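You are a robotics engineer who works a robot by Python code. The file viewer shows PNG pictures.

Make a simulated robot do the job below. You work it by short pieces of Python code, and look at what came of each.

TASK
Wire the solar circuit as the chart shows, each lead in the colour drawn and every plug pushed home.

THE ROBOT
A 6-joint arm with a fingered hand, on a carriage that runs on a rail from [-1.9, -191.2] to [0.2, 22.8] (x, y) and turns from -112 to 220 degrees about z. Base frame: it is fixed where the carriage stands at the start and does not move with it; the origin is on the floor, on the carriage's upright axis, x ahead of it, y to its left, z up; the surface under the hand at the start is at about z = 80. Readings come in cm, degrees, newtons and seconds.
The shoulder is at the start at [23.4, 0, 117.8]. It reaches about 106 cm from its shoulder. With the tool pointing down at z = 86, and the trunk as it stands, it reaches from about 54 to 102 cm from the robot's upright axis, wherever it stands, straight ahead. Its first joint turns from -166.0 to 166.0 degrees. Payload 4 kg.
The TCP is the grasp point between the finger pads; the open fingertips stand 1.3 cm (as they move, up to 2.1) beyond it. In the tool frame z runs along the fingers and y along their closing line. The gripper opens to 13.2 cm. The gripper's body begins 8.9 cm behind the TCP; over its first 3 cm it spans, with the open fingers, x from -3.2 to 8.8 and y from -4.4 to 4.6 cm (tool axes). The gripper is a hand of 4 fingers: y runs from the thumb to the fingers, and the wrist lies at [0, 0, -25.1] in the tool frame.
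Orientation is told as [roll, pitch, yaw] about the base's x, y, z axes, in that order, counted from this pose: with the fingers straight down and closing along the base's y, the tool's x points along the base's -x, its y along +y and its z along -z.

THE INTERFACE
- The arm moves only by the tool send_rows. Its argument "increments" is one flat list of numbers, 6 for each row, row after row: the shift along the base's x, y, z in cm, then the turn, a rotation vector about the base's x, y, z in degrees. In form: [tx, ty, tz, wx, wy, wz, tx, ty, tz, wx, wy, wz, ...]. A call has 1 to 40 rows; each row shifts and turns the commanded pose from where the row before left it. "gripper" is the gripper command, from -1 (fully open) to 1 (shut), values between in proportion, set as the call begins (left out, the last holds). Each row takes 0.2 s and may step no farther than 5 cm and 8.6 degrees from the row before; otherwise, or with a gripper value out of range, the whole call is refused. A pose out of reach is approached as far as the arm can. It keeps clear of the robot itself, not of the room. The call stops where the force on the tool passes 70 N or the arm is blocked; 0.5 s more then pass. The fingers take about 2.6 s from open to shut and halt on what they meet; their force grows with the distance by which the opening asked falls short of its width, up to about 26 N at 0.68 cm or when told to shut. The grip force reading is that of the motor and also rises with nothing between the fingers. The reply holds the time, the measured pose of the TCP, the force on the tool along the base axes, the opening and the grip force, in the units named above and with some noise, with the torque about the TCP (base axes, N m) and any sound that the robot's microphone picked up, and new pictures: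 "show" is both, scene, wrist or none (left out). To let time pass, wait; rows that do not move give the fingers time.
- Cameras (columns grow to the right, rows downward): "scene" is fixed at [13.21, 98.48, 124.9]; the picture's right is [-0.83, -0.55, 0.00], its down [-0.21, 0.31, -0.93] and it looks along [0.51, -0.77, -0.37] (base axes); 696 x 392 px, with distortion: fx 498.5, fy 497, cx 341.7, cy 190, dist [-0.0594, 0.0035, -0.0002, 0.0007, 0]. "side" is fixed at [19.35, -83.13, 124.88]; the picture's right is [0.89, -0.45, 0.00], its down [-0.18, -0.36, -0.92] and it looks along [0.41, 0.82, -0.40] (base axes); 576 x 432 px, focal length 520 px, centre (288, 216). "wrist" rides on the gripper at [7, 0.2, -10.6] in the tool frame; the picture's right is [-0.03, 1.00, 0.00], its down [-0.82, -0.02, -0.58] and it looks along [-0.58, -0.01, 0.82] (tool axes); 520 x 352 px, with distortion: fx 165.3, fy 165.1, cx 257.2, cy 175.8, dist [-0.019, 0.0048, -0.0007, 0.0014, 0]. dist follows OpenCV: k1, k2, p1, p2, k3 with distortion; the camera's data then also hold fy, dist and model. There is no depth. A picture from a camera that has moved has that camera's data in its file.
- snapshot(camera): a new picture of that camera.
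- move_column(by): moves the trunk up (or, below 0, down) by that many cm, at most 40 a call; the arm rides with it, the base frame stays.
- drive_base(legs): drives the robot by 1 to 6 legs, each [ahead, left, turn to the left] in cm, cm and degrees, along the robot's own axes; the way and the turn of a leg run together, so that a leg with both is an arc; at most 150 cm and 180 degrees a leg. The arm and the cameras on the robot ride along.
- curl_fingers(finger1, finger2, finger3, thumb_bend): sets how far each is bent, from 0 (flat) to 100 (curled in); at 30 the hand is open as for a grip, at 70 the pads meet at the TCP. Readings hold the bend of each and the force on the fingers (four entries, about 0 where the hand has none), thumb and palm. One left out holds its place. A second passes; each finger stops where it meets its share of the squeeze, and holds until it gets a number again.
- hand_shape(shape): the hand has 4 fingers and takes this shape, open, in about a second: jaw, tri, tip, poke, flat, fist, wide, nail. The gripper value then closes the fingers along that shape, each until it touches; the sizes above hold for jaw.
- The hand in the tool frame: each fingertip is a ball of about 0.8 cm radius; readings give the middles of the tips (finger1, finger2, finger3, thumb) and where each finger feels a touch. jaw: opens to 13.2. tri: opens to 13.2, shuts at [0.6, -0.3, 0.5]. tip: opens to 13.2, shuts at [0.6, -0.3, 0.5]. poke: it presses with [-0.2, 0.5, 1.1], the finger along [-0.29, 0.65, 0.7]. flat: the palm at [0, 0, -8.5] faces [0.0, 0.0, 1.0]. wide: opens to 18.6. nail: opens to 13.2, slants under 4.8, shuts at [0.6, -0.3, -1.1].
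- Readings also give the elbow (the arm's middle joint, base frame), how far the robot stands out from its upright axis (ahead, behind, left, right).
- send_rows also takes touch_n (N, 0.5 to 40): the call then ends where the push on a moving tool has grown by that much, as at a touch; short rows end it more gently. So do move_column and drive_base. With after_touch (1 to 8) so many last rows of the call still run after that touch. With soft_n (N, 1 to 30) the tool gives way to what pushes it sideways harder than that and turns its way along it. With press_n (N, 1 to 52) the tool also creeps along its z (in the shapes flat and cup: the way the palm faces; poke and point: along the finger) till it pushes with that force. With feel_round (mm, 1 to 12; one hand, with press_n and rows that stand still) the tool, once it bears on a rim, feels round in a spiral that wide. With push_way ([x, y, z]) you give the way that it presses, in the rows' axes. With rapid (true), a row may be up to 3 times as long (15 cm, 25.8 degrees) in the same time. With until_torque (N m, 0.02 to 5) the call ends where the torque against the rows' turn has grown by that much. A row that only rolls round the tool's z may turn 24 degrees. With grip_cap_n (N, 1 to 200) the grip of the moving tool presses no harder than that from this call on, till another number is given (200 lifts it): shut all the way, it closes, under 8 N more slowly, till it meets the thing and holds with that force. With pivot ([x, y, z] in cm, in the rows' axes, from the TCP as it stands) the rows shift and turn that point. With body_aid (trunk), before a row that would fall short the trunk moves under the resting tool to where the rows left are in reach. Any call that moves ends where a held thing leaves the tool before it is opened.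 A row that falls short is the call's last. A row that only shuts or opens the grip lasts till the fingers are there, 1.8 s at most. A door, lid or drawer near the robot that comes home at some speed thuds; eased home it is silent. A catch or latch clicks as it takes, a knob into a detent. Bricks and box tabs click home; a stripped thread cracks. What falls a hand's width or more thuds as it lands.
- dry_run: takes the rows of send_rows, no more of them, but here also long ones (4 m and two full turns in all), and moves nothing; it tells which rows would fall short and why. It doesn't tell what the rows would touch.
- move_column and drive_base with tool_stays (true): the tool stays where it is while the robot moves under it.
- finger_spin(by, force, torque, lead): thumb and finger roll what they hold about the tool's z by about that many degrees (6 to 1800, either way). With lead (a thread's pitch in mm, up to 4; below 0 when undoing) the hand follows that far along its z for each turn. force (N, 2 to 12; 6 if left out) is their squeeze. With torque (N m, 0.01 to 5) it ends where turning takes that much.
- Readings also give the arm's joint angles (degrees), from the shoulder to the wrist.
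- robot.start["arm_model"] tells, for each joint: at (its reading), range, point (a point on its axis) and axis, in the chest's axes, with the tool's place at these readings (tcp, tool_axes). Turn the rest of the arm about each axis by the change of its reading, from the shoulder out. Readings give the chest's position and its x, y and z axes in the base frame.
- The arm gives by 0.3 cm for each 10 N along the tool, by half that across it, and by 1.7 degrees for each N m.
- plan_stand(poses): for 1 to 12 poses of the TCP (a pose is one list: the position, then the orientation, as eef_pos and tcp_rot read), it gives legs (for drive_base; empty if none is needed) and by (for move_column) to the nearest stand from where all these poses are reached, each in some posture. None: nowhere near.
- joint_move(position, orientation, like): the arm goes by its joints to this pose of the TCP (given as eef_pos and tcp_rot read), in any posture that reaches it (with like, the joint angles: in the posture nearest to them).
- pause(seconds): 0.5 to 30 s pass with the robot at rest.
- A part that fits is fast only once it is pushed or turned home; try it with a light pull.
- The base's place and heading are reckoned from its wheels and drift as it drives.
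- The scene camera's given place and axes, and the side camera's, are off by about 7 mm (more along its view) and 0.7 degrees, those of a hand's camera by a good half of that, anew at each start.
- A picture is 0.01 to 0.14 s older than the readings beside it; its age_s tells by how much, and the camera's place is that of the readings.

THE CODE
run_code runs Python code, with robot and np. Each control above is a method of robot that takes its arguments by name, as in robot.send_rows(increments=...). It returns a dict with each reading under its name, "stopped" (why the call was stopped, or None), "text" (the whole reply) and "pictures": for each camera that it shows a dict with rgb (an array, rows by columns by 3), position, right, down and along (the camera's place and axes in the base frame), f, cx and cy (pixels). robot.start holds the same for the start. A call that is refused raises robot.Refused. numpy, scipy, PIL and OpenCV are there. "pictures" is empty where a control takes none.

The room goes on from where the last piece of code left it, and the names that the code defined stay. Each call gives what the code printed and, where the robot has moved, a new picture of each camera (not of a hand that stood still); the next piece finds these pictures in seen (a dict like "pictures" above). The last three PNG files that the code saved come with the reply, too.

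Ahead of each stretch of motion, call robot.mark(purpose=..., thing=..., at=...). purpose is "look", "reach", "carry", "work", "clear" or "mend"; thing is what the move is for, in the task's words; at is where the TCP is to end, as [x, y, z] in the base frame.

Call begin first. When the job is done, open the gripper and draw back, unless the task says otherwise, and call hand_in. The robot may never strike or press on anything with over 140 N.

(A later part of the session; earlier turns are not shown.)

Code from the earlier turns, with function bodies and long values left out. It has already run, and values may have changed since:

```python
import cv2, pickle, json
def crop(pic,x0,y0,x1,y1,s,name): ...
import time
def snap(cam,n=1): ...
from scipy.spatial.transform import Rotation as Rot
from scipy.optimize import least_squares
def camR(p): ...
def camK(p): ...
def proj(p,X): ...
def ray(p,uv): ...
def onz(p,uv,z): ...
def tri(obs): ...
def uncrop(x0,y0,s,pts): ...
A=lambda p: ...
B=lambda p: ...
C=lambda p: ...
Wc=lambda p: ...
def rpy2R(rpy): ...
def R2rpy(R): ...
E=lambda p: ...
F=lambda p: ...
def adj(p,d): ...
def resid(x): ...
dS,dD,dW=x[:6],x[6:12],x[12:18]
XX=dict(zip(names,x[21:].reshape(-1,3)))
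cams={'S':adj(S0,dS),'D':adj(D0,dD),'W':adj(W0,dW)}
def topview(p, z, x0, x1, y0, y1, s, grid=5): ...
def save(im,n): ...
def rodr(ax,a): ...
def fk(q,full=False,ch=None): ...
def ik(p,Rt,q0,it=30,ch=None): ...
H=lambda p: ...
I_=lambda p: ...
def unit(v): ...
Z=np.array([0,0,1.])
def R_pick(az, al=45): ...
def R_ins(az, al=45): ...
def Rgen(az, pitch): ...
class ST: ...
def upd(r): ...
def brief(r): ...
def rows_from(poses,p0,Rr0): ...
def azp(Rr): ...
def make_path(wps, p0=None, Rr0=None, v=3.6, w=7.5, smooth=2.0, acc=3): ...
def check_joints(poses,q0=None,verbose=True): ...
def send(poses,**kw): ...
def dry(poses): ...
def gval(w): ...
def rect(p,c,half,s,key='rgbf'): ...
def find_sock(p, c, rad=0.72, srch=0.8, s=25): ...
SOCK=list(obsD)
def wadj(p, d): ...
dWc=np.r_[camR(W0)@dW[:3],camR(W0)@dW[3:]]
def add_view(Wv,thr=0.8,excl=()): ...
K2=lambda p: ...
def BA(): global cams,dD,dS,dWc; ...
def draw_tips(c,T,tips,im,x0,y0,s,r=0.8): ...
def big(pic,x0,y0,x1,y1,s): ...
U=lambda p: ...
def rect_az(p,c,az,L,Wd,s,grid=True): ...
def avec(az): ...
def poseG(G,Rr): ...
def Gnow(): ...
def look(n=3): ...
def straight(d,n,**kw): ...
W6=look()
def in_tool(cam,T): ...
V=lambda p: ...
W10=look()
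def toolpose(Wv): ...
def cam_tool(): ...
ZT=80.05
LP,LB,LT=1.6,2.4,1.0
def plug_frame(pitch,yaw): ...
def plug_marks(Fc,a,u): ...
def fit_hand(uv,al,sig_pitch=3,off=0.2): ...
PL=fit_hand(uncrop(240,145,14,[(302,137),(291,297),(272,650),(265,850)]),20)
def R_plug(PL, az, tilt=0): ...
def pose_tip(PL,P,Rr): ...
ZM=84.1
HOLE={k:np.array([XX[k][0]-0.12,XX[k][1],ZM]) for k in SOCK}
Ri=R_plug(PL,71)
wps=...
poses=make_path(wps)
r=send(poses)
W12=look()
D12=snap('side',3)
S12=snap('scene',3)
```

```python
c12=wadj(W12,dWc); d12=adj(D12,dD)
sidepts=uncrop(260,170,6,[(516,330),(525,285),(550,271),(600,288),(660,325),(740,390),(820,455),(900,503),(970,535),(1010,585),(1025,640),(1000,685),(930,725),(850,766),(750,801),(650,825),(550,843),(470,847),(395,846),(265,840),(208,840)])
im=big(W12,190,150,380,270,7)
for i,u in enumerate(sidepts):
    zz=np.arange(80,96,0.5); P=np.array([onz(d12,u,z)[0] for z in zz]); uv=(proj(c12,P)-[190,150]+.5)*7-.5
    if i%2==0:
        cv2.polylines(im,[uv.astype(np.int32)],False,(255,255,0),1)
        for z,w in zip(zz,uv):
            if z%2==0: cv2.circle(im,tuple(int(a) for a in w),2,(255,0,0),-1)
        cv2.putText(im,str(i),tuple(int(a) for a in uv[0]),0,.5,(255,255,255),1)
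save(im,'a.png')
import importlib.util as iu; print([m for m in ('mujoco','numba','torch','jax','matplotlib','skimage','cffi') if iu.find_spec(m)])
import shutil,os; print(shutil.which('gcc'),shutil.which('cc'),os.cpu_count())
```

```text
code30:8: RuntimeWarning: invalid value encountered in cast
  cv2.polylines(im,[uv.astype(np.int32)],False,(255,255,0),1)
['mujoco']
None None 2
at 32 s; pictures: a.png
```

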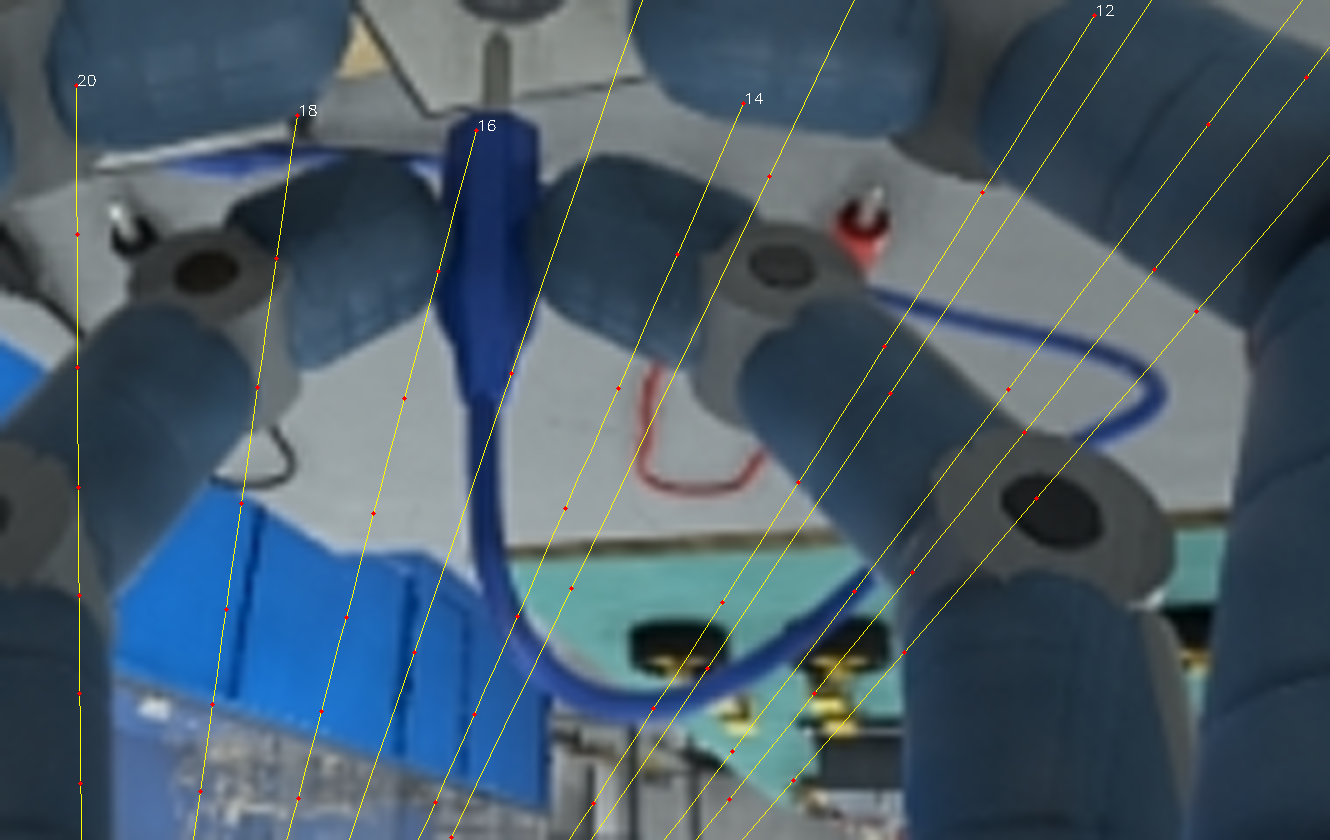

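```python
import mujoco; print(mujoco.__version__)
src=r'''
import numpy as np, mujoco
from scipy.spatial.transform import Rotation as Rot, Slerp
from scipy.interpolate import splprep, splev
BOXES=[((43.6,75.8),(-23.0,35.3),(80,81.1)),
((61,73.6),(19,33),(81,84.1)),((46.3,58.7),(19,33),(81,84.1)),((46.1,73.5),(1.6,16.5),(81,84.1)),
((60.8,73.4),(-10.1,-0.8),(81,84.1)),((60.8,73.3),(-20.7,-11.4),(81,84.1)),((46,58.4),(-10,-0.7),(81,84.1)),((45.9,58.3),(-20.6,-11.3),(81,84.1)),
((48.1,55.5),(23.4,31.2),(84,85.6)),((56,62.8),(5.5,9),(84,85.2)),((66,70.8),(-19.2,-13),(84,85.0)),((52.9,54.7),(-6.4,-4.6),(84,86.6)),((51.9,55.4),(-17.9,-14.4),(84,85.4)),((67.5,68.4),(-6.8,-4.2),(84,85)),
((40.5,108),(-130,71),(77.5,80))]
def resample(P,n):
    P=np.array(P,float); tck,u=splprep(P.T,s=0,k=3); Q=np.array(splev(np.linspace(0,1,600),tck)).T
    s=np.r_[0,np.cumsum(np.linalg.norm(np.diff(Q,axis=0),axis=1))]; t=np.linspace(0,s[-1],n+1)
    return np.c_[[np.interp(t,s,Q[:,k]) for k in range(Q.shape[1])]].T,s[-1]
def wq(R): q=Rot.from_matrix(R).as_quat(); return np.r_[q[3],q[:3]]
def f(v): return ' '.join('%.6g'%x for x in np.ravel(v))
def Rz(a): return Rot.from_euler('z',a).as_matrix()
def lead_xml(name,P2,az0,az1,par,n=19):
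    # P2: plan of the cable from plug 0 to plug 1; body x runs along the cable
    Q,L=resample(P2,n); d=np.diff(Q,axis=0); ang=np.unwrap(np.r_[np.radians(az0+180),np.arctan2(d[:,1],d[:,0]),np.radians(az1)])
    l=L/n/100; w=0.016; EI=w*9.81*(par['Lg']/100)**3; kb=EI/l; kt=kb*par['tw']; fr=w*9.81*(par['Lf']/100)**2
    mp=w*par['mp']/100; mu=par['mu']; dm=par['damp']
    def plug(sg,nm):
        return f'<geom type="mesh" mesh="oct" pos="{sg*0.022} 0 0" mass="{mp*0.8}" friction="{mu}"/><geom type="capsule" fromto="0 0 0 {sg*0.01} 0 0" size="0.003" mass="{mp*0.05}" friction="{mu}"/><geom type="capsule" fromto="{sg*0.034} 0 0 {sg*0.048} 0 0" size="0.002" mass="{mp*0.15}" friction="{mu}"/><site name="{nm}F" pos="{sg*0.034} 0 0"/><site name="{nm}T" pos="{sg*0.05} 0 0"/>'
    s=f'<body name="{name}0" pos="{f(np.r_[Q[0],80.56]/100)}" quat="{f(wq(Rz(ang[0])))}"><freejoint/>'+plug(-1,name+'0')
    for i in range(n+1):
        da=ang[i+1]-ang[i]; m=2 if i in(0,n) else 1
        nm=f'{name}c{i}' if i<n else name+'1'
        s+=f'<body name="{nm}" pos="{l if i else 0} 0 0" quat="{f(wq(Rz(da)))}">'
        for ax,k,ref in (('0 0 1',kb*m,-da*(1-par['rest'])),('0 1 0',kb*m,0),('1 0 0',kt*m,0)):
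            s+=f'<joint type="hinge" axis="{ax}" stiffness="{k}" springref="{ref}" damping="{k*dm}" frictionloss="{fr}" armature="2e-8"/>'
        s+=f'<geom type="capsule" fromto="0 0 0 {l} 0 0" size="0.0018" mass="{w*l}" friction="{mu}"/>' if i<n else plug(1,name+'1')
    return s+'</body>'*(n+2)
class Sim:
    def __init__(s,leads,par,n=19,dt=0.002,extra=''):
        s.n=n; s.names=list(leads); r=0.0055/np.cos(np.pi/8); th=np.pi/8+np.arange(8)*np.pi/4
        V=[(x,r*np.cos(t),r*np.sin(t)) for x in(-.012,.012) for t in th]
        x=f'<mujoco><compiler angle="radian"/><option timestep="{dt}" integrator="implicitfast" cone="elliptic" impratio="5"/><default><geom solref="0.005 1" friction="0.1"/></default><asset><mesh name="oct" vertex="{f(V)}"/></asset><worldbody>'
        for b in BOXES:
            b=np.array(b)/100; x+=f'<geom type="box" pos="{f(b.mean(1))}" size="{f((b[:,1]-b[:,0])/2)}"/>'
        x+='<geom type="box" pos="0.905 0.075 0.934" size="0.002 0.21 0.15" euler="0 0.51 0"/>'+extra
        eq=''
        for k,(P2,a0,a1) in leads.items():
            x+=lead_xml(k,P2,a0,a1,par,n)
            for e in '01':
                x+=f'<body name="m{k}{e}" mocap="true"/>'
                eq+=f'<weld name="w{k}{e}" body1="m{k}{e}" body2="{k}{e}" relpose="0 0 0 1 0 0 0" active="false" solref="0.005 1" solimp="0.99 0.999 0.001" torquescale="0.1"/>'
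        s.m=mujoco.MjModel.from_xml_string(x+'</worldbody><equality>'+eq+'</equality></mujoco>'); s.d=mujoco.MjData(s.m); s.dt=dt
        s.wait(0.3)
    def wait(s,t): mujoco.mj_step(s.m,s.d,int(t/s.dt))
    def pose(s,p): b=s.d.body(p); return b.xpos*100,b.xmat.reshape(3,3).copy()
    def plug(s,p): F=s.d.site(p+'F').xpos*100; a=s.d.site(p+'T').xpos*100-F; return F,a/np.linalg.norm(a)
    def hold(s,p,on=True):
        i=s.m.body('m'+p).mocapid[0]; b=s.d.body(p); s.d.mocap_pos[i]=b.xpos; s.d.mocap_quat[i]=b.xquat; s.d.eq_active[s.m.equality('w'+p).id]=on
    def move(s,p,rel,T=0.2,cb=None):
        # rel: list of (front face position, rotation relative to the present one)
        i=s.m.body('m'+p).mocapid[0]; R0=Rot.from_quat(s.d.mocap_quat[i][[1,2,3,0]]).as_matrix(); sg=-1 if p[-1]=='0' else 1
        Ps=[s.d.mocap_pos[i]*100]+[F-(dR@R0)[:,0]*sg*3.4 for F,dR in rel]; Rs=[R0]+[dR@R0 for F,dR in rel]
        k=int(T/s.dt/4); u=np.arange(1,k*len(rel)+1)/k; t=np.arange(len(Ps))
        Q=Slerp(t,Rot.from_matrix(np.array(Rs)))(u).as_quat()[:,[3,0,1,2]]; P=np.c_[[np.interp(u,t,np.array(Ps)[:,j]) for j in range(3)]].T/100
        for j,(a,b) in enumerate(zip(P,Q)):
            s.d.mocap_pos[i]=a; s.d.mocap_quat[i]=b; mujoco.mj_step(s.m,s.d,4)
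            if cb and (j+1)%k==0: cb(s)
    def curve(s,k):
        return np.array([s.d.site(k+'0T').xpos]+[s.d.body(f'{k}c{i}').xpos for i in range(s.n)]+[s.d.body(k+'1').xpos,s.d.site(k+'1T').xpos])*100
    def state(s): d=s.d; return [x.copy() for x in (d.qpos,d.qvel,d.mocap_pos,d.mocap_quat,d.eq_active)]
    def set(s,st):
        d=s.d; d.qpos[:],d.qvel[:],d.mocap_pos[:],d.mocap_quat[:],d.eq_active[:]=st; mujoco.mj_forward(s.m,d)
'''
open('rod.py','w').write(src)
import sys,importlib; sys.path.insert(0,'.'); import rod; importlib.reload(rod)
def plan_from(cam,uv): return onz(cam,uv,80.25)[:,:2]
LEAD={}
LEAD['bR']=(plan_from(cams['D'],E([(493,308),(520,385),(550,460),(570,530),(608,585),(624,640),(600,675),(555,686),(500,665),(460,605),(433,540),(412,440),(398,370),(386,315)])),70,70)
print(LEAD['bR'][0],rod.resample(LEAD['bR'][0],19)[1])
path1=[(p+Rr@PL['F'],Rr) for p,Rr in poses]; Rg1=R_pick(71,20)
def run1(par):
    s=rod.Sim({'bR':LEAD['bR']},par); s.hold('bR0'); F,a=s.plug('bR0')
    s.move('bR0',[(F+[0,0,d],np.eye(3)) for d in (0.2,0.6,1.3,2.2,3)]); s.wait(0.4)
    s.move('bR0',[(Fq,Rr@Rg1.T) for Fq,Rr in path1]); s.wait(1.0); return s
par=dict(Lg=6,tw=0.8,Lf=0,mp=25,mu=0.6,damp=0.02,rest=1)
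t=time.time(); s=run1(par); print(time.time()-t); print(s.curve('bR'))
```

```text
3.10.0
[[ 57.87 -31.46]
 [ 56.14 -35.59]
 [ 54.74 -39.27]
 [ 53.33 -42.26]
 [ 52.91 -44.74]
 [ 51.94 -46.76]
 [ 50.49 -47.54]
 [ 49.1  -47.3 ]
 [ 48.17 -45.95]
 [ 48.48 -43.44]
 [ 49.28 -40.73]
 [ 51.27 -36.4 ]
 [ 52.85 -33.01]
 [ 54.18 -30.08]] 38.42773214554609
5.13445782661438
[[ 62.65 -17.52  85.15]
 [ 62.98 -18.16  90.1 ]
 [ 63.07 -19.46  91.65]
 [ 63.46 -21.44  91.68]
 [ 63.89 -23.15  90.68]
 [ 64.24 -24.55  89.27]
 [ 64.54 -25.82  87.73]
 [ 65.05 -26.76  86.01]
 [ 65.9  -27.17  84.22]
 [ 66.83 -27.71  82.5 ]
 [ 67.55 -28.92  81.05]
 [ 67.52 -30.76  80.22]
 [ 66.37 -32.43  80.18]
 [ 64.75 -33.62  80.31]
 [ 63.03 -34.68  80.25]
 [ 61.11 -35.32  80.18]
 [ 59.09 -35.32  80.18]
 [ 57.19 -34.62  80.18]
 [ 55.65 -33.31  80.23]
 [ 54.63 -31.57  80.38]
 [ 54.12 -29.62  80.55]
 [ 52.97 -24.75  80.55]]
at 32 s; pictures: none, as the robot has not moved
```

```python
wristpts=uncrop(190,150,7,[(483,420),(487,520),(505,610),(560,685),(640,712),(730,680),(810,625),(868,582),(1085,437),(1140,415),(1157,392),(1120,360),(1050,337),(950,315),(880,298)])
def cdist(cam,uv,Cv):
    Q=rod.resample(Cv[1:-1],120)[0]; Q=np.r_[np.linspace(Cv[0],Cv[1],12),Q,np.linspace(Cv[-2],Cv[-1],12)]
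    pr=proj(cam,Q); dep=(Q-cam['position'])@camR(cam)[2]
    dd=np.linalg.norm(pr[None]-uv[:,None],axis=2)*dep[None]/cam['f']; return dd.min(1)
tip_obs=onz(d12,sidepts[-1],80.55)[0]; print(tip_obs,onz(d12,sidepts[-3:-1],80.55))
for i,z in ((8,86.7),(10,85.3),(12,83.3)): print(onz(d12,sidepts[i],z))
def score(s):
    Cv=s.curve('bR'); return cdist(d12,sidepts,Cv).mean(),cdist(c12,wristpts,Cv).mean(),Cv[-1]-tip_obs
t=time.time()
for Lg,rest,Lf,mp,mu in ((8,1,0,25,.6),(10,1,0,25,.6),(8,1,0,12,.4),(10,1,0,12,.4),(8,.6,0,25,.6),(6,0,5,25,.6),(6,1,4,25,.6),(12,1,0,25,.6)):
    par=dict(Lg=Lg,tw=0.8,Lf=Lf,mp=mp,mu=mu,damp=0.02,rest=rest); s=run1(par); Cv=s.curve('bR')
    print(Lg,rest,Lf,mp,mu,score(s),'mid',Cv[10],'az %.0f'%np.degrees(np.arctan2(*(Cv[-1]-Cv[-2])[[1,0]])))
print(time.time()-t)
```

```text
[ 50.81 -23.49  80.55] [[ 54.89 -25.84  80.55]
 [ 52.1  -24.13  80.55]]
[[ 70.64 -28.06  86.7 ]]
[[ 70.03 -31.1   85.3 ]]
[[ 67.54 -30.75  83.3 ]]
8 1 0 25 0.6 (np.float64(1.2043522209956399), np.float64(1.0444459335266847), array([-0.92, -3.77,  0.  ])) mid [ 72.17 -25.49  81.9 ] az 167
10 1 0 25 0.6 (np.float64(0.8905257884931763), np.float64(1.0324434447978572), array([ 1.47, -1.98, -0.05])) mid [ 74.61 -26.9   85.38] az 168
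8 1 0 12 0.4 (np.float64(0.8788605621802067), np.float64(1.278671274042012), array([-1.75, -2.21,  0.  ])) mid [ 72.17 -26.6   81.74] az 171
10 1 0 12 0.4 (np.float64(0.7433630303814602), np.float64(1.1473758864339074), array([-1.7 ,  0.29, -0.  ])) mid [ 70.99 -30.42  83.53] az 155
8 0.6 0 25 0.6 (np.float64(1.345750127693003), np.float64(1.070817904629502), array([-0.32, -2.65,  0.  ])) mid [ 71.66 -28.55  82.66] az 147
6 0 5 25 0.6 (np.float64(3.131294578133704), np.float64(3.2003382156618443), array([ 6.19, -2.68,  0.  ])) mid [ 61.13 -32.07  82.41] az 39
6 1 4 25 0.6 (np.float64(2.658791025079689), np.float64(3.0204498669989435), array([ 2.93, -1.18,  0.  ])) mid [ 66.67 -29.32  81.1 ] az 92
12 1 0 25 0.6 (np.float64(2.7165257822809146), np.float64(3.0821517972836903), array([ 3.42, -0.78, -0.48])) mid [ 69.38 -32.85  95.68] az 148
26.780175924301147
at 32 s; pictures: none, as the robot has not moved
```

```python
src=src.replace("m=2 if i in(0,n) else 1","m=par.get('m',1) if i in(0,n) else 1"); open('rod.py','w').write(src); importlib.reload(rod)
t=time.time(); RES=[]
for Lg,tw,mp,mu in ((10,.8,12,.4),(11,.8,12,.4),(11,.8,20,.4),(10,.4,12,.4),(11,.4,20,.4),(10,1.3,15,.4),(12,.4,25,.4),(12,.8,30,.4),(10,.8,15,.6),(11,.8,20,.7),(9,.8,8,.5),(13,.25,25,.4),(12,.4,15,.6),(11,.25,15,.6)):
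    par=dict(Lg=Lg,tw=tw,Lf=0,mp=mp,mu=mu,damp=0.02,rest=1); s=run1(par); Cv=s.curve('bR'); sc=score(s)
    print(Lg,tw,mp,mu,'%.2f %.2f'%sc[:2],sc[2],'mid',Cv[10],'az %.0f'%np.degrees(np.arctan2(*(Cv[-1]-Cv[-2])[[1,0]]))); RES.append((sc[0]+sc[1],par,Cv))
print(time.time()-t)
RES.sort(key=lambda a:a[0])
im=big(D12,260,170,470,350,5); im2=big(W12,190,150,380,270,6)
for (sc,par,Cv),col in zip(RES[:3],((255,255,0),(255,0,255),(0,255,0))):
    cv2.polylines(im,[((proj(d12,Cv)-[260,170]+.5)*5).astype(np.int32)],False,col,1); cv2.polylines(im2,[((proj(c12,Cv)-[190,150]+.5)*6).astype(np.int32)],False,col,1)
save(im,'a.png'); save(im2,'b.png')
```

```text
Traceback (most recent call last):
  File "code33", line 2, in <module>
    src=src.replace("m=2 if i in(0,n) else 1","m=par.get('m',1) if i in(0,n) else 1"); open('rod.py','w').write(src); importlib.reload(rod)
                                                                                                                      ~~~~~~~~~~~~~~~~^^^^^
ImportError: module rod not in sys.modules
at 32 s; pictures: none, as the robot has not moved
```

```python
import types
def load_rod():
    global rod
    rod=types.ModuleType('rod'); exec(src,rod.__dict__)
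load_rod()
t=time.time(); RES=[]
for Lg,tw,mp,mu in ((10,.8,12,.4),(11,.8,12,.4),(11,.8,20,.4),(10,.4,12,.4),(11,.4,20,.4),(10,1.3,15,.4),(12,.4,25,.4),(12,.8,30,.4),(10,.8,15,.6),(11,.8,20,.7),(9,.8,8,.5),(13,.25,25,.4),(12,.4,15,.6),(11,.25,15,.6)):
    par=dict(Lg=Lg,tw=tw,Lf=0,mp=mp,mu=mu,damp=0.02,rest=1); s=run1(par); Cv=s.curve('bR'); sc=score(s)
    print(Lg,tw,mp,mu,'%.2f %.2f'%sc[:2],sc[2],'mid',Cv[10],'az %.0f'%np.degrees(np.arctan2(*(Cv[-1]-Cv[-2])[[1,0]]))); RES.append((sc[0]+sc[1],par,Cv))
print(time.time()-t)
RES.sort(key=lambda a:a[0])
im=big(D12,260,170,470,350,5); im2=big(W12,190,150,380,270,6)
for (sc,par,Cv),col in zip(RES[:3],((255,255,0),(255,0,255),(0,255,0))):
    cv2.polylines(im,[((proj(d12,Cv)-[260,170]+.5)*5).astype(np.int32)],False,col,1); cv2.polylines(im2,[((proj(c12,Cv)-[190,150]+.5)*6).astype(np.int32)],False,col,1)
save(im,'a.png'); save(im2,'b.png')
```

```text
10 0.8 12 0.4 1.07 1.67 [-1.98  0.19  0.  ] mid [ 71.03 -30.03  82.24] az 157
11 0.8 12 0.4 1.38 1.82 [-3.47  0.33 -0.  ] mid [ 69.1  -31.89  82.96] az 155
11 0.8 20 0.4 1.19 0.88 [ 2.15  0.3  -0.33] mid [ 73.74 -30.34  86.94] az 154
10 0.4 12 0.4 0.62 1.36 [-0.54  0.15  0.  ] mid [ 72.95 -28.6   82.35] az 162
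11 0.4 20 0.4 1.21 1.03 [ 2.06  0.11 -0.1 ] mid [ 74.76 -28.81  85.98] az 162
10 1.3 15 0.4 1.17 1.62 [-2.19  0.2   0.  ] mid [ 70.44 -30.44  82.77] az 154
12 0.4 25 0.4 1.76 1.20 [ 3.29  0.36 -0.4 ] mid [ 74.21 -30.42  89.45] az 157
12 0.8 30 0.4 1.83 2.65 [ 3.19  0.39 -0.43] mid [ 71.92 -32.3   91.55] az 147
10 0.8 15 0.6 0.57 1.24 [ 0.97 -0.38  0.02] mid [ 74.14 -27.27  82.72] az 161
11 0.8 20 0.7 1.02 0.74 [ 1.68 -0.91 -0.27] mid [ 74.09 -29.72  86.31] az 159
9 0.8 8 0.5 1.15 1.80 [-2.02 -1.16  0.02] mid [ 71.72 -28.99  81.53] az 164
13 0.25 25 0.4 2.12 2.66 [ 3.64  0.37 -0.44] mid [ 71.86 -32.3   92.97] az 151
12 0.4 15 0.6 1.52 0.99 [ 2.91  0.35 -0.4 ] mid [ 74.33 -30.59  87.97] az 156
11 0.25 15 0.6 1.03 1.27 [1.86 0.06 0.03] mid [ 75.36 -27.15  84.07] az 167
31.870776891708374
at 32 s; pictures: a.png, b.png
```

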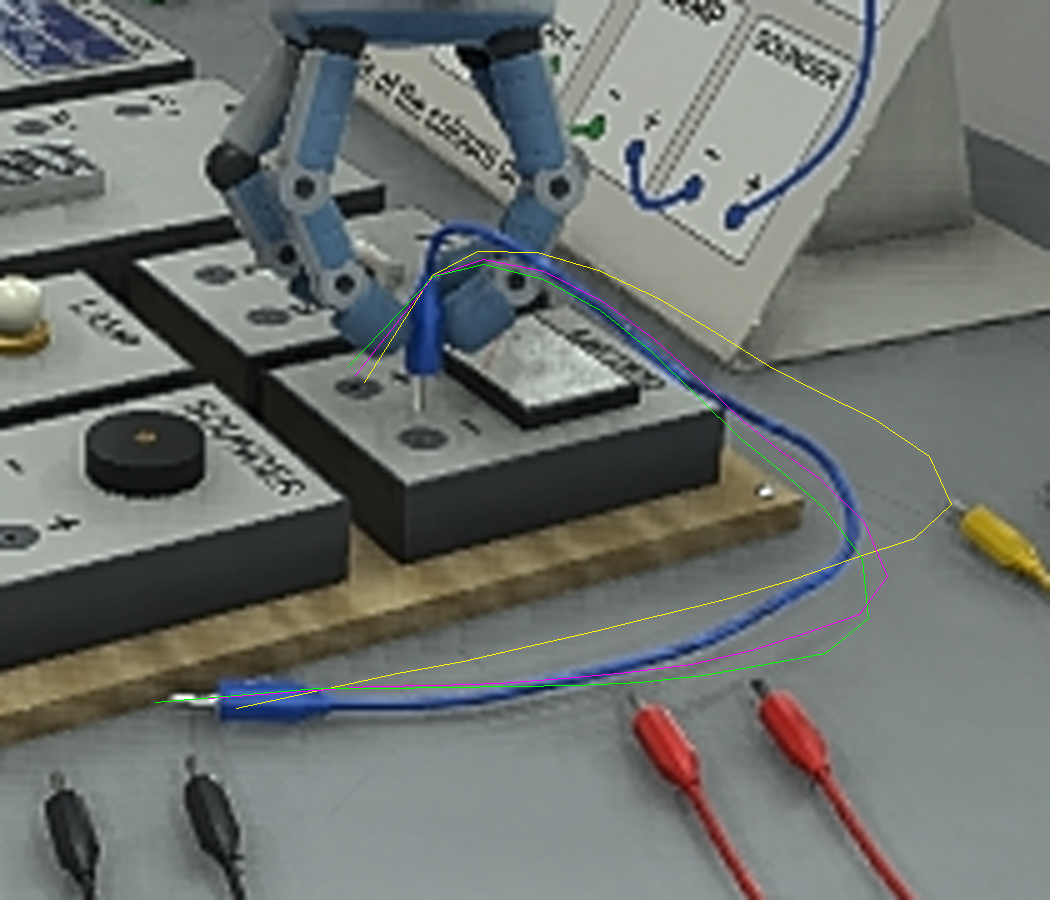

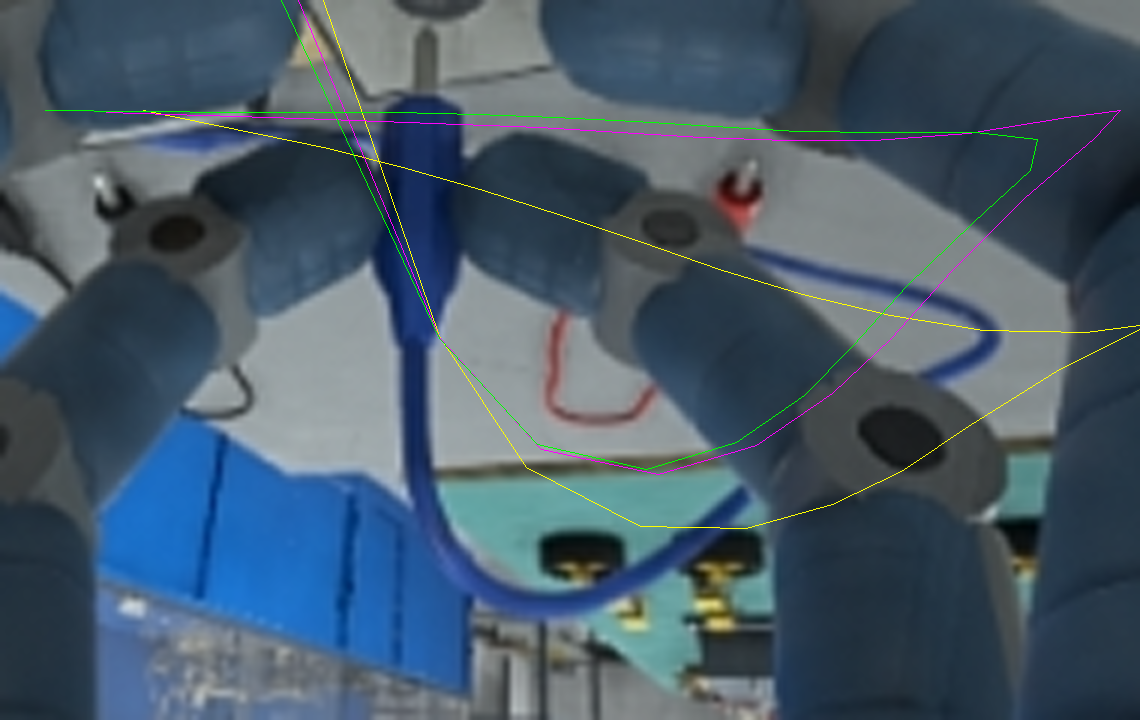

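```python
src=src.replace('torquescale="0.1"','torquescale="3"').replace('solimp="0.99 0.999 0.001"','solimp="0.9999 0.9999 0.001"'); load_rod()
def trial(cands):
    t=time.time(); RES=[]
    for Lg,tw,mp,mu,m,rest in cands:
        par=dict(Lg=Lg,tw=tw,Lf=0,mp=mp,mu=mu,damp=0.02,rest=rest,m=m); s=run1(par); Cv=s.curve('bR'); sc=score(s)
        print(Lg,tw,mp,mu,m,rest,'%.2f %.2f'%sc[:2],sc[2],'mid',Cv[10],'az %.0f'%np.degrees(np.arctan2(*(Cv[-1]-Cv[-2])[[1,0]])),Cv[0]-Cv[1]); RES.append((sc[0]+sc[1],par,Cv))
    print(time.time()-t); RES.sort(key=lambda a:a[0])
    im=big(D12,260,170,470,350,4); im2=big(W12,190,150,380,270,6)
    for (sc,par,Cv),col in zip(RES[:3],((255,255,0),(255,0,255),(0,255,0))):
        cv2.polylines(im,[((proj(d12,Cv)-[260,170]+.5)*4).astype(np.int32)],False,col,1); cv2.polylines(im2,[((proj(c12,Cv)-[190,150]+.5)*6).astype(np.int32)],False,col,1)
    save(np.hstack([im,im2]),'a.png'); return RES
RES=trial([(Lg,tw,mp,mu,20,1) for Lg in (7,8,9) for tw in (.8,1.6) for mp,mu in ((12,.4),(20,.3))]+[(8,.8,12,.4,20,.7),(9,.8,12,.4,20,.7),(10,.8,12,.4,20,.7),(9,.8,12,.4,20,.4)])
```

```text
7 0.8 12 0.4 20 1 1.64 0.81 [-2.42 -3.04  0.  ] mid [ 70.94 -22.57  82.3 ] az -179 [-0.15  0.2  -4.99]
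7 0.8 20 0.3 20 1 1.69 0.72 [-1.79 -3.22 -0.  ] mid [ 71.31 -21.96  82.29] az -178 [-0.21  0.03 -5.  ]
7 1.6 12 0.4 20 1 1.57 1.07 [-2.33 -2.35  0.01] mid [ 70.06 -23.29  82.45] az 170 [-0.15  0.2  -4.99]
7 1.6 20 0.3 20 1 1.69 0.91 [-1.83 -2.65  0.  ] mid [ 70.32 -22.2   82.15] az 173 [-0.21  0.03 -5.  ]
8 0.8 12 0.4 20 1 0.91 0.81 [-1.45 -0.21 -0.01] mid [ 71.68 -25.39  84.72] az 166 [-0.15  0.2  -4.99]
8 0.8 20 0.3 20 1 1.06 0.81 [-1.27 -0.04 -0.  ] mid [ 71.93 -24.64  84.46] az 167 [-0.19  0.07 -5.  ]
8 1.6 12 0.4 20 1 0.99 1.22 [-3.71  0.11  0.05] mid [ 68.55 -27.95  85.43] az 156 [-0.15  0.2  -4.99]
8 1.6 20 0.3 20 1 0.76 0.85 [-2.57  0.14  0.04] mid [ 69.47 -27.38  85.57] az 155 [-0.19  0.07 -5.  ]
9 0.8 12 0.4 20 1 1.67 0.87 [ 1.26  0.3  -0.36] mid [ 72.77 -27.73  88.87] az 158 [-0.14  0.2  -4.99]
9 0.8 20 0.3 20 1 1.64 0.69 [ 1.12  0.19 -0.27] mid [ 73.   -27.04  88.32] az 161 [-0.18  0.1  -5.  ]
9 1.6 12 0.4 20 1 0.96 2.09 [-1.78  0.39 -0.4 ] mid [ 68.79 -30.48  89.2 ] az 150 [-0.14  0.2  -4.99]
9 1.6 20 0.3 20 1 1.28 1.49 [ 0.52  0.39 -0.4 ] mid [ 71.06 -28.83  88.94] az 150 [-0.18  0.1  -5.  ]
8 0.8 12 0.4 20 0.7 1.04 0.99 [-2.44 -2.25  0.13] mid [ 71.03 -26.74  84.37] az 166 [-0.74  0.4  -4.93]
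9 0.8 12 0.4 20 0.7 0.89 0.77 [-2.48 -1.37  0.05] mid [ 70.08 -29.4   86.67] az 159 [-0.86  0.44 -4.91]
10 0.8 12 0.4 20 0.7 1.17 2.20 [-1.13  0.21 -0.26] mid [ 69.32 -31.31  89.83] az 149 [-0.91  0.46 -4.89]
9 0.8 12 0.4 20 0.4 1.42 1.06 [-3.5  -2.07  0.16] mid [ 69.73 -29.34  84.93] az 157 [-1.77  0.76 -4.61]
49.5118772983551
at 32 s; pictures: a.png
```

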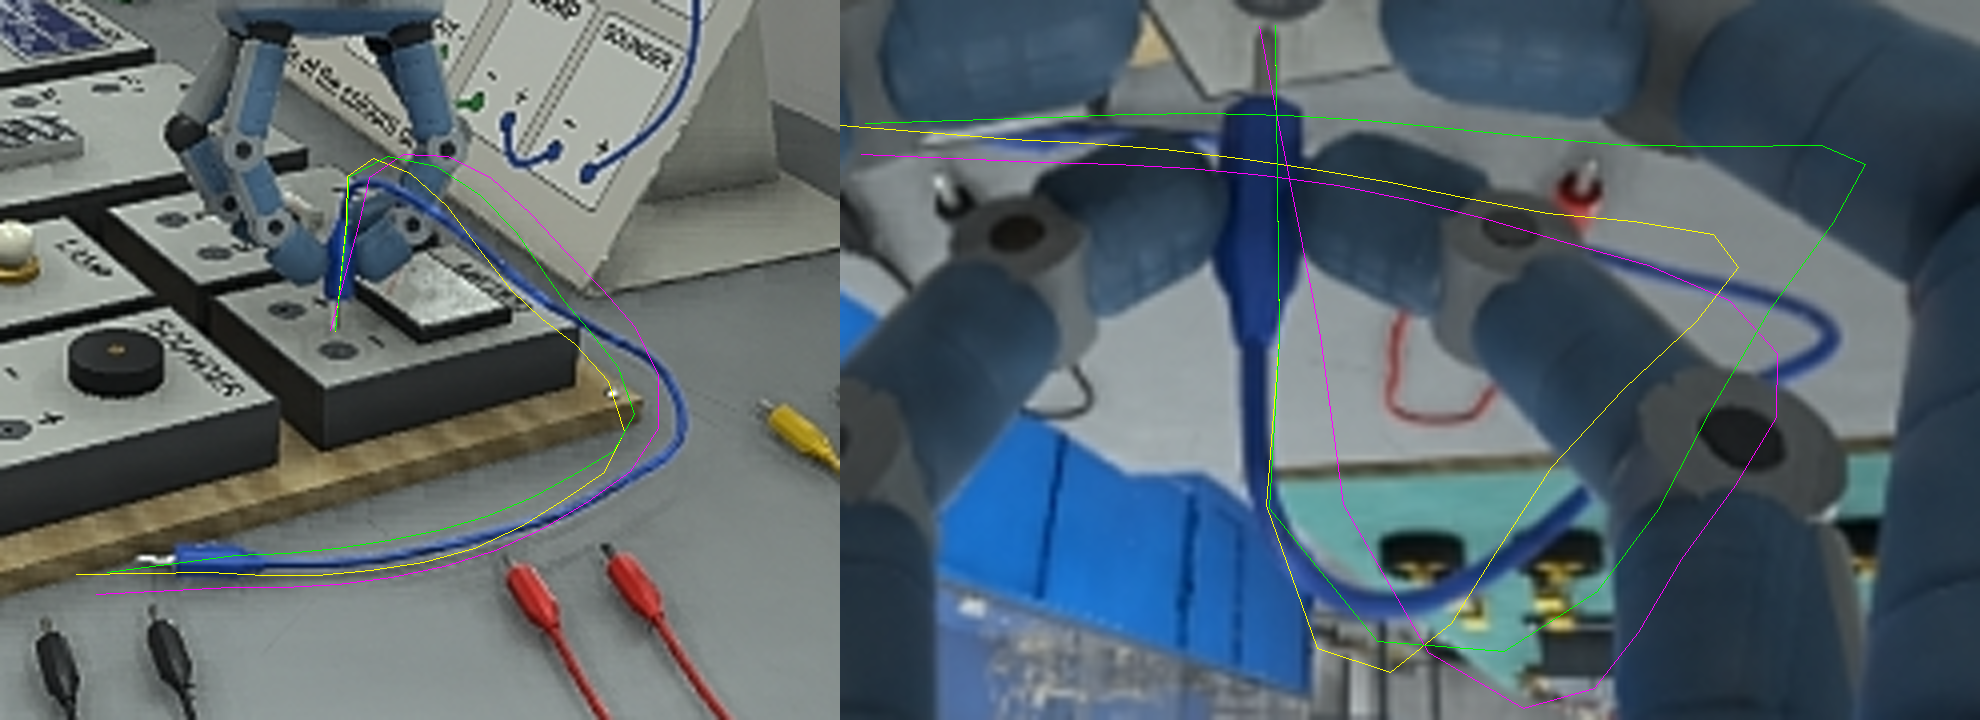

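```python
RES=trial([(Lg,tw,mp,.4,m,rest) for Lg,m,rest in ((8.5,2,1),(9,1,1),(9.5,1,.8),(9,2,.8)) for tw in (.8,1.4) for mp in (12,22)])
```

```text
8.5 0.8 12 0.4 2 1 0.49 0.79 [-0.53  0.35  0.  ] mid [ 72.46 -26.75  84.29] az 163 [-0.17  0.15 -5.  ]
8.5 0.8 22 0.4 2 1 0.53 0.82 [-0.48 -0.38 -0.  ] mid [ 72.68 -25.81  83.89] az 163 [-0.23 -0.03 -4.99]
8.5 1.4 12 0.4 2 1 0.52 0.80 [-1.63  0.25  0.  ] mid [ 70.68 -28.11  84.34] az 155 [-0.17  0.15 -5.  ]
8.5 1.4 22 0.4 2 1 0.43 0.82 [-0.55 -0.04 -0.  ] mid [ 71.78 -26.64  84.05] az 155 [-0.23 -0.03 -4.99]
9 0.8 12 0.4 1 1 0.44 0.90 [-0.01  0.33  0.  ] mid [ 72.93 -27.37  83.62] az 160 [-0.18  0.11 -5.  ]
9 0.8 22 0.4 1 1 0.43 0.94 [-0.11 -0.13  0.  ] mid [ 73.02 -26.72  83.26] az 160 [-0.23 -0.04 -4.99]
9 1.4 12 0.4 1 1 1.04 1.37 [-2.6   0.37 -0.  ] mid [ 69.89 -29.32  83.39] az 154 [-0.18  0.1  -5.  ]
9 1.4 22 0.4 1 1 0.46 0.95 [ 0.06  0.12 -0.  ] mid [ 72.28 -27.38  83.48] az 152 [-0.23 -0.04 -4.99]
9.5 0.8 12 0.4 1 0.8 0.83 0.94 [-3.22 -0.09  0.03] mid [ 69.23 -31.1   84.65] az 154 [-0.59  0.25 -4.96]
9.5 0.8 22 0.4 1 0.8 0.74 0.87 [-1.33 -1.   -0.  ] mid [ 71.68 -29.42  84.31] az 157 [-0.66  0.12 -4.95]
9.5 1.4 12 0.4 1 0.8 1.40 1.78 [-4.71  0.07  0.04] mid [ 67.45 -31.46  84.29] az 150 [-0.6   0.25 -4.96]
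9.5 1.4 22 0.4 1 0.8 0.82 0.77 [-1.18 -0.43  0.03] mid [ 70.69 -30.08  84.52] az 147 [-0.66  0.11 -4.95]
9 0.8 12 0.4 2 0.8 0.70 0.78 [-3.03 -0.57  0.04] mid [ 69.66 -30.09  85.36] az 157 [-0.53  0.27 -4.96]
9 0.8 22 0.4 2 0.8 0.82 0.91 [-1.19 -2.32  0.01] mid [ 72.13 -27.91  84.72] az 163 [-0.66  0.12 -4.95]
9 1.4 12 0.4 2 0.8 0.99 1.19 [-3.95 -0.46  0.05] mid [ 68.28 -30.52  85.28] az 153 [-0.53  0.27 -4.96]
9 1.4 22 0.4 2 0.8 0.91 0.82 [-1.18 -2.04  0.04] mid [ 71.31 -28.32  84.73] az 155 [-0.67  0.11 -4.95]
49.87274408340454
at 32 s; pictures: a.png
```

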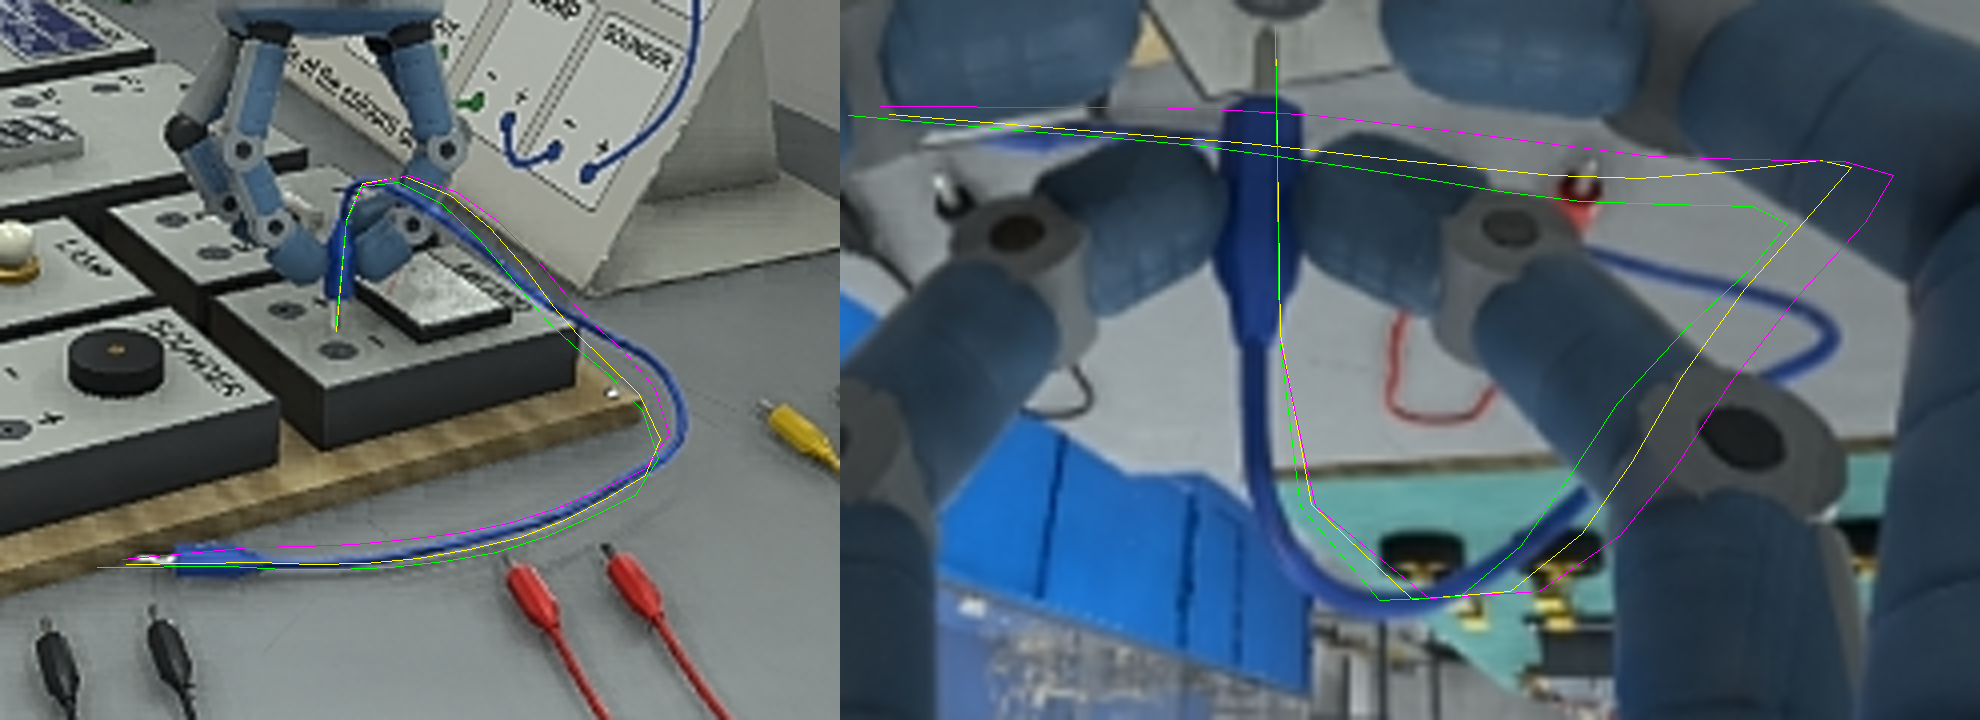

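```python
PAR=dict(Lg=8.6,tw=1.1,Lf=0,mp=18,mu=.4,damp=0.02,rest=1,m=2)
def Rzd(a): return Rot.from_euler('z',a,degrees=True).as_matrix()
def pstr(s,p):
    F,a=s.plug(p); return f'F {F} az {np.degrees(np.arctan2(a[1],a[0])):.0f} el {np.degrees(np.arcsin(a[2])):.0f}'
def plan_img(sc=9,x0=30,x1=100,y0=-60,y1=75):
    im=np.full((int((x1-x0)*sc),int((y1-y0)*sc),3),255,np.uint8)
    to=lambda P: np.c_[(y1-np.atleast_2d(P)[:,1])*sc,(x1-np.atleast_2d(P)[:,0])*sc].astype(np.int32)
    for b in rod.BOXES:
        a=to(np.array([[b[0][0],b[1][0]],[b[0][1],b[1][1]]])); cv2.rectangle(im,tuple(map(int,a[0])),tuple(map(int,a[1])),(150,150,150),1)
    cv2.polylines(im,[to(np.array([[80.9,-12.5],[84.9,28.7],[103,27.5],[100,-14]]))],True,(150,150,150),1)
    for k in SOCK: cv2.circle(im,tuple(map(int,to(HOLE[k])[0])),int(.8*sc),(90,90,90),1)
    for gy in range(int(np.ceil(y0/10)*10),int(y1),10): cv2.putText(im,str(gy),(int((y1-gy)*sc),12),0,.4,(0,0,0),1)
    for gx in range(int(np.ceil(x0/10)*10),int(x1),10): cv2.putText(im,str(gx),(2,int((x1-gx)*sc)),0,.4,(0,0,0),1)
    return im,to
def draw_lead(im,to,Cv,col,txt=None):
    cv2.polylines(im,[to(Cv)],False,col,1,cv2.LINE_AA)
    for a,b in ((Cv[0],Cv[1]),(Cv[-1],Cv[-2])): cv2.polylines(im,[to(np.array([a+(b-a)*.32,a+(b-a)*.9]))],False,col,5,cv2.LINE_AA)
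    if txt: cv2.putText(im,txt,tuple(map(int,to(Cv[-1])[0])),0,.45,col,1)
COLS=[(220,0,0),(0,150,0),(0,0,220),(200,140,0),(170,0,170),(0,160,160),(0,0,0),(120,120,120),(255,100,100),(100,200,100)]
s=run1(PAR); st0=s.state(); F0,_=s.plug('bR0'); print(pstr(s,'bR1'))
im,to=plan_img(14,35,90,-50,10)
for i,yw in enumerate((0,30,60,90,-30,-60,-90)):
    s.set(st0); n=max(1,int(abs(yw)/7.5))
    s.move('bR0',[(F0,Rzd(yw*(k+1)/n)) for k in range(n)]); s.wait(.3)
    s.move('bR0',[(F0-[0,0,2.6*(k+1)/5],np.eye(3)) for k in range(5)]); s.wait(.5)
    print(yw,pstr(s,'bR1'),'zmax',s.curve('bR')[:,2].max(),s.curve('bR')[10]); draw_lead(im,to,s.curve('bR'),COLS[i],str(yw))
save(im,'a.png')
```

```text
F [ 52.45 -23.93  80.55] az 157 el 0
0 F [ 52.42 -24.    80.55] az 159 el 0 zmax 90.24209468860988 [ 72.96 -26.23  82.05]
30 F [ 52.37 -23.96  80.55] az 160 el 0 zmax 90.32472911870717 [ 72.97 -27.7   83.49]
60 F [ 52.15 -24.37  80.58] az 170 el 0 zmax 90.36977845161887 [ 73.73 -26.62  83.27]
90 F [ 52.1  -24.97  80.59] az 180 el 0 zmax 90.56672298230609 [ 74.2  -25.22  83.06]
-30 F [ 52.47 -23.85  80.59] az 159 el 0 zmax 90.10039790932268 [ 72.62 -25.5   81.05]
-60 F [ 52.51 -23.73  80.6 ] az 158 el 0 zmax 90.06146713983567 [ 72.16 -25.74  80.98]
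-90 F [ 52.39 -23.77  80.59] az 156 el 0 zmax 90.05308474267252 [ 71.54 -25.97  80.92]
at 32 s; pictures: a.png
```

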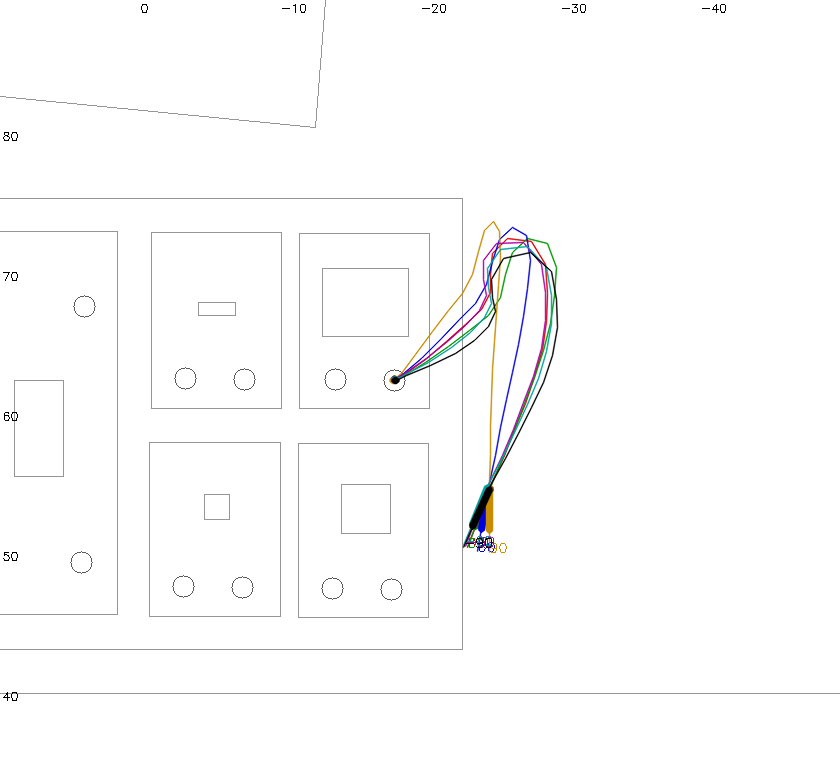

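```python
K3=lambda p: uncrop(220,110,11,p)
PL=fit_hand(K3([(452,483),(449,612),(np.nan,np.nan),(433,1065)]),21)
def cam_at(p,Rr):
    q=cam_tool(); q=dict(q); Rm=camR(q); q['position']=p+Rr@q['position']; q['right'],q['down'],q['along']=Rm@Rr.T; return q
def best_pose(Wv):
    p,Rr=toolpose(Wv); return (p+Wv['T'][0])/2,Rr
p,Rr=best_pose(W12); print(p,ST.cp,ST.p)
cc=cam_at(p,Rr)
for z in (84.0,84.1,84.2): print('hole',onz(cc,K3((461,424)),z),'disc',onz(cc,K3((474,410)),z))
print('tip',p+Rr@PL['tip'],'axis',Rr@PL['a'],XX['m-'])
print('side',proj(d12,p+Rr@PL['tip']),uncrop(260,170,6,(503,494)), proj(d12,HOLE['m-']))
s12=adj(S12,dS); print('scene',proj(s12,p+Rr@PL['tip']),uncrop(370,80,8,(447,577)))
print(tri([(d12,uncrop(260,170,6,(503,494))),(cc,K3((452,483))),(s12,uncrop(370,80,8,(447,577)))]))
print(list(add_view(W12,thr=0.75))); BA()
```

```text
F [-1.3  -0.07  1.96] pitch 24.5 yaw 2.5 g 1.63 tip [-0.64  0.    3.42] res [ 0.48  0.1  -0.55  0.24  0.19 -0.28 -0.2   1.15]
[ 63.53 -16.23  88.18] [ 63.62 -16.31  88.08] [ 63.59 -16.23  88.17]
hole [[ 62.61 -18.52  84.  ]] disc [[ 62.78 -18.39  84.  ]]
hole [[ 62.65 -18.42  84.1 ]] disc [[ 62.81 -18.29  84.1 ]]
hole [[ 62.69 -18.32  84.2 ]] disc [[ 62.85 -18.18  84.2 ]]
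tip [ 62.79 -17.93  85.24] axis [ 0.01  0.05 -1.  ] [ 62.94 -18.14  84.11]
side [[342.92 250.91]] [343.42 251.92] [[343.61 257.59]]
scene [[425.46 151.66]] [425.44 151.69]
(array([ 62.8 , -18.03,  85.14]), [array([-0.14, -0.26]), array([0.65, 0.17]), array([0.14, 0.19])])
['snd-', 'm+', 'm-']
cost 33.05839895205159 399 max 3.758638214917214
[[-0.13 -0.12 -0.15  0.15 -0.41 -0.65]
 [ 0.42  0.61 -0.34  0.35 -0.34 -0.31]
 [-0.19 -0.02  1.08 -0.35 -0.17 -0.16]] [84.2  81.24 80.77] 
sd [0.06 0.05 0.06 0.07 0.07 0.11 0.04 0.08 0.07]
[[ 0.   -0.01 -0.02 -0.03  0.02  0.01]
 [ 0.03  0.02 -0.02  0.04 -0.03 -0.02]
 [-0.    0.01 -0.06 -0.09  0.03  0.03]
 [-0.01 -0.01  0.02 -0.01 -0.06  0.05]
 [-0.03 -0.19  0.05  0.03  0.02  0.04]
 [ 0.01 -0.01  0.04 -0.04  0.07 -0.09]
 [-0.06  0.05 -0.1   0.01  0.05  0.01]
 [ 0.12 -0.   -0.01  0.01 -0.05  0.04]]
at 32 s; pictures: none, as the robot has not moved
```

```python
ZM=84.18
PL=fit_hand(K3([(452,483),(449,612),(np.nan,np.nan),(433,1065)]),21.5,sig_pitch=2)
def aim(Wv,PL,hole_uv,az=None):
    # all in the frame of the commanded pose, so that pose noise cancels
    p,Rr=ST.cp,ST.cR; pb,Rb=best_pose(Wv); zoff=pb[2]-p[2]
    cc=cam_at(p+[0,0,zoff*0.7],Rb); h=onz(cc,hole_uv,ZM)[0]-[0,0,zoff*0.7]
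    tip=p+Rb@PL['tip']; ax=Rb@PL['a']
    print('hole',h,'tip',tip,'d',h-tip,'axis',ax,'zoff %.2f'%zoff)
    dR=Rot.from_rotvec(np.cross(ax,-Z)).as_matrix(); Rn=dR@Rr
    off=(p+Rr@PL['tip'])-tip
    return h+off,Rn
h,Rn=aim(W12,PL,K3((461,424)))
robot.mark(purpose='work',thing='blue plug into METER -',at=list(pose_tip(PL,h-[0,0,1.6],Rn)[0]))
poses=make_path([pose_tip(PL,h+[0,0,.3],Rn)],v=0.5,w=2,acc=1)
send(poses)
r=straight([0,0,-1.0],7,touch_n=2.5); print(r['text']); print('tip',ST.p+ST.R@PL['tip'])
W13=look(); crop(W13,220,110,305,220,11,'a.png')
```

```text
F [-1.28 -0.07  1.98] pitch 24.6 yaw 2.5 g 1.65 tip [-0.61  0.    3.44] res [ 0.48  0.23 -0.54  0.42  0.2  -0.52 -0.39  1.53]
hole [ 62.8  -18.34  84.11] tip [ 62.89 -18.    85.11] d [-0.09 -0.35 -1.  ] axis [ 0.01  0.05 -1.  ] zoff 0.10
t 32.6 stop None pos [63.59, -16.46, 87.26] rot [-3.2, -24.2, -107.6] F [0.4, -0.1, 0.0] w 2.45 g 4.3 ff [0.0, 4.6, 4.5, 0.0, 0.0, 0.0] q [9.0, 43.7, 0.0, 122.4, -50.0, 31.2, 56.4]
   err [ 0.04  0.04 -0.02] [0.18 0.08 0.24]
t 34.9 stop stopped in row 7: the force on the tool changed by as much as was asked; the commanded pose now lies on the row's line, as far along as the tool got pos [63.46, -16.42, 86.35] rot [-3.2, -24.2, -107.6] F [0.4, 0.6, -0.6] w 2.45 g 4.8 ff [0.1, 5.0, 4.9, 0.0, 0.1, 0.1] q [9.0, 44.8, 0.0, 122.2, -51.2, 30.6, 57.8]
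   err [-0.09  0.08  0.07] [0.18 0.08 0.24]
time: 34.9
eef_pos: [63.46, -16.42, 86.35]
tcp_rot: [-3.2, -24.2, -107.6]
contact_force: [0.4, 0.6, -0.6]
torque: [0.04, 0.01, -0.01]
width: 2.45
grip_force: 4.8
shape: fingers
bend: [69.0, 70.0, 68.0, 51.0]
finger forces: [0.1, 5.0, 4.9, 0.0, 0.1, 0.1]
fingertips: [[1.73, 1.9, -1.14], [-1.78, 1.14, 0.24], [-1.75, -1.2, 0.4], [1.77, -2.04, -1.1]]
touch: [-, [-1.97, 0.49, 0.21], [-1.77, -0.74, 0.45], -]
joint angles: [9.0, 44.8, 0.0, 122.2, -51.2, 30.6, 57.8]
elbow: [55.7, -5.16, 144.66]
joints allow a turn about the tool's z of: [110.0, -230.0]
trunk travel left (down, up): [-49.3, 13.5]
robot x, y, heading: [-0.08, 0.04, -0.1]
stands out: [74.1, 30.0, 45.9, 214.3]
chest position: [23.29, -0.09, 117.78]
chest axes: [[1.0, 0.0, 0.0], [0.0, 1.0, 0.0], [0.0, 0.0, 1.0]]
stopped in row 7: the force on the tool changed by as much as was asked; the commanded pose now lies on the row's line, as far along as the tool got
tip [ 62.69 -18.23  83.47]
at 35 s; pictures: scene, wrist, side, a.png
```

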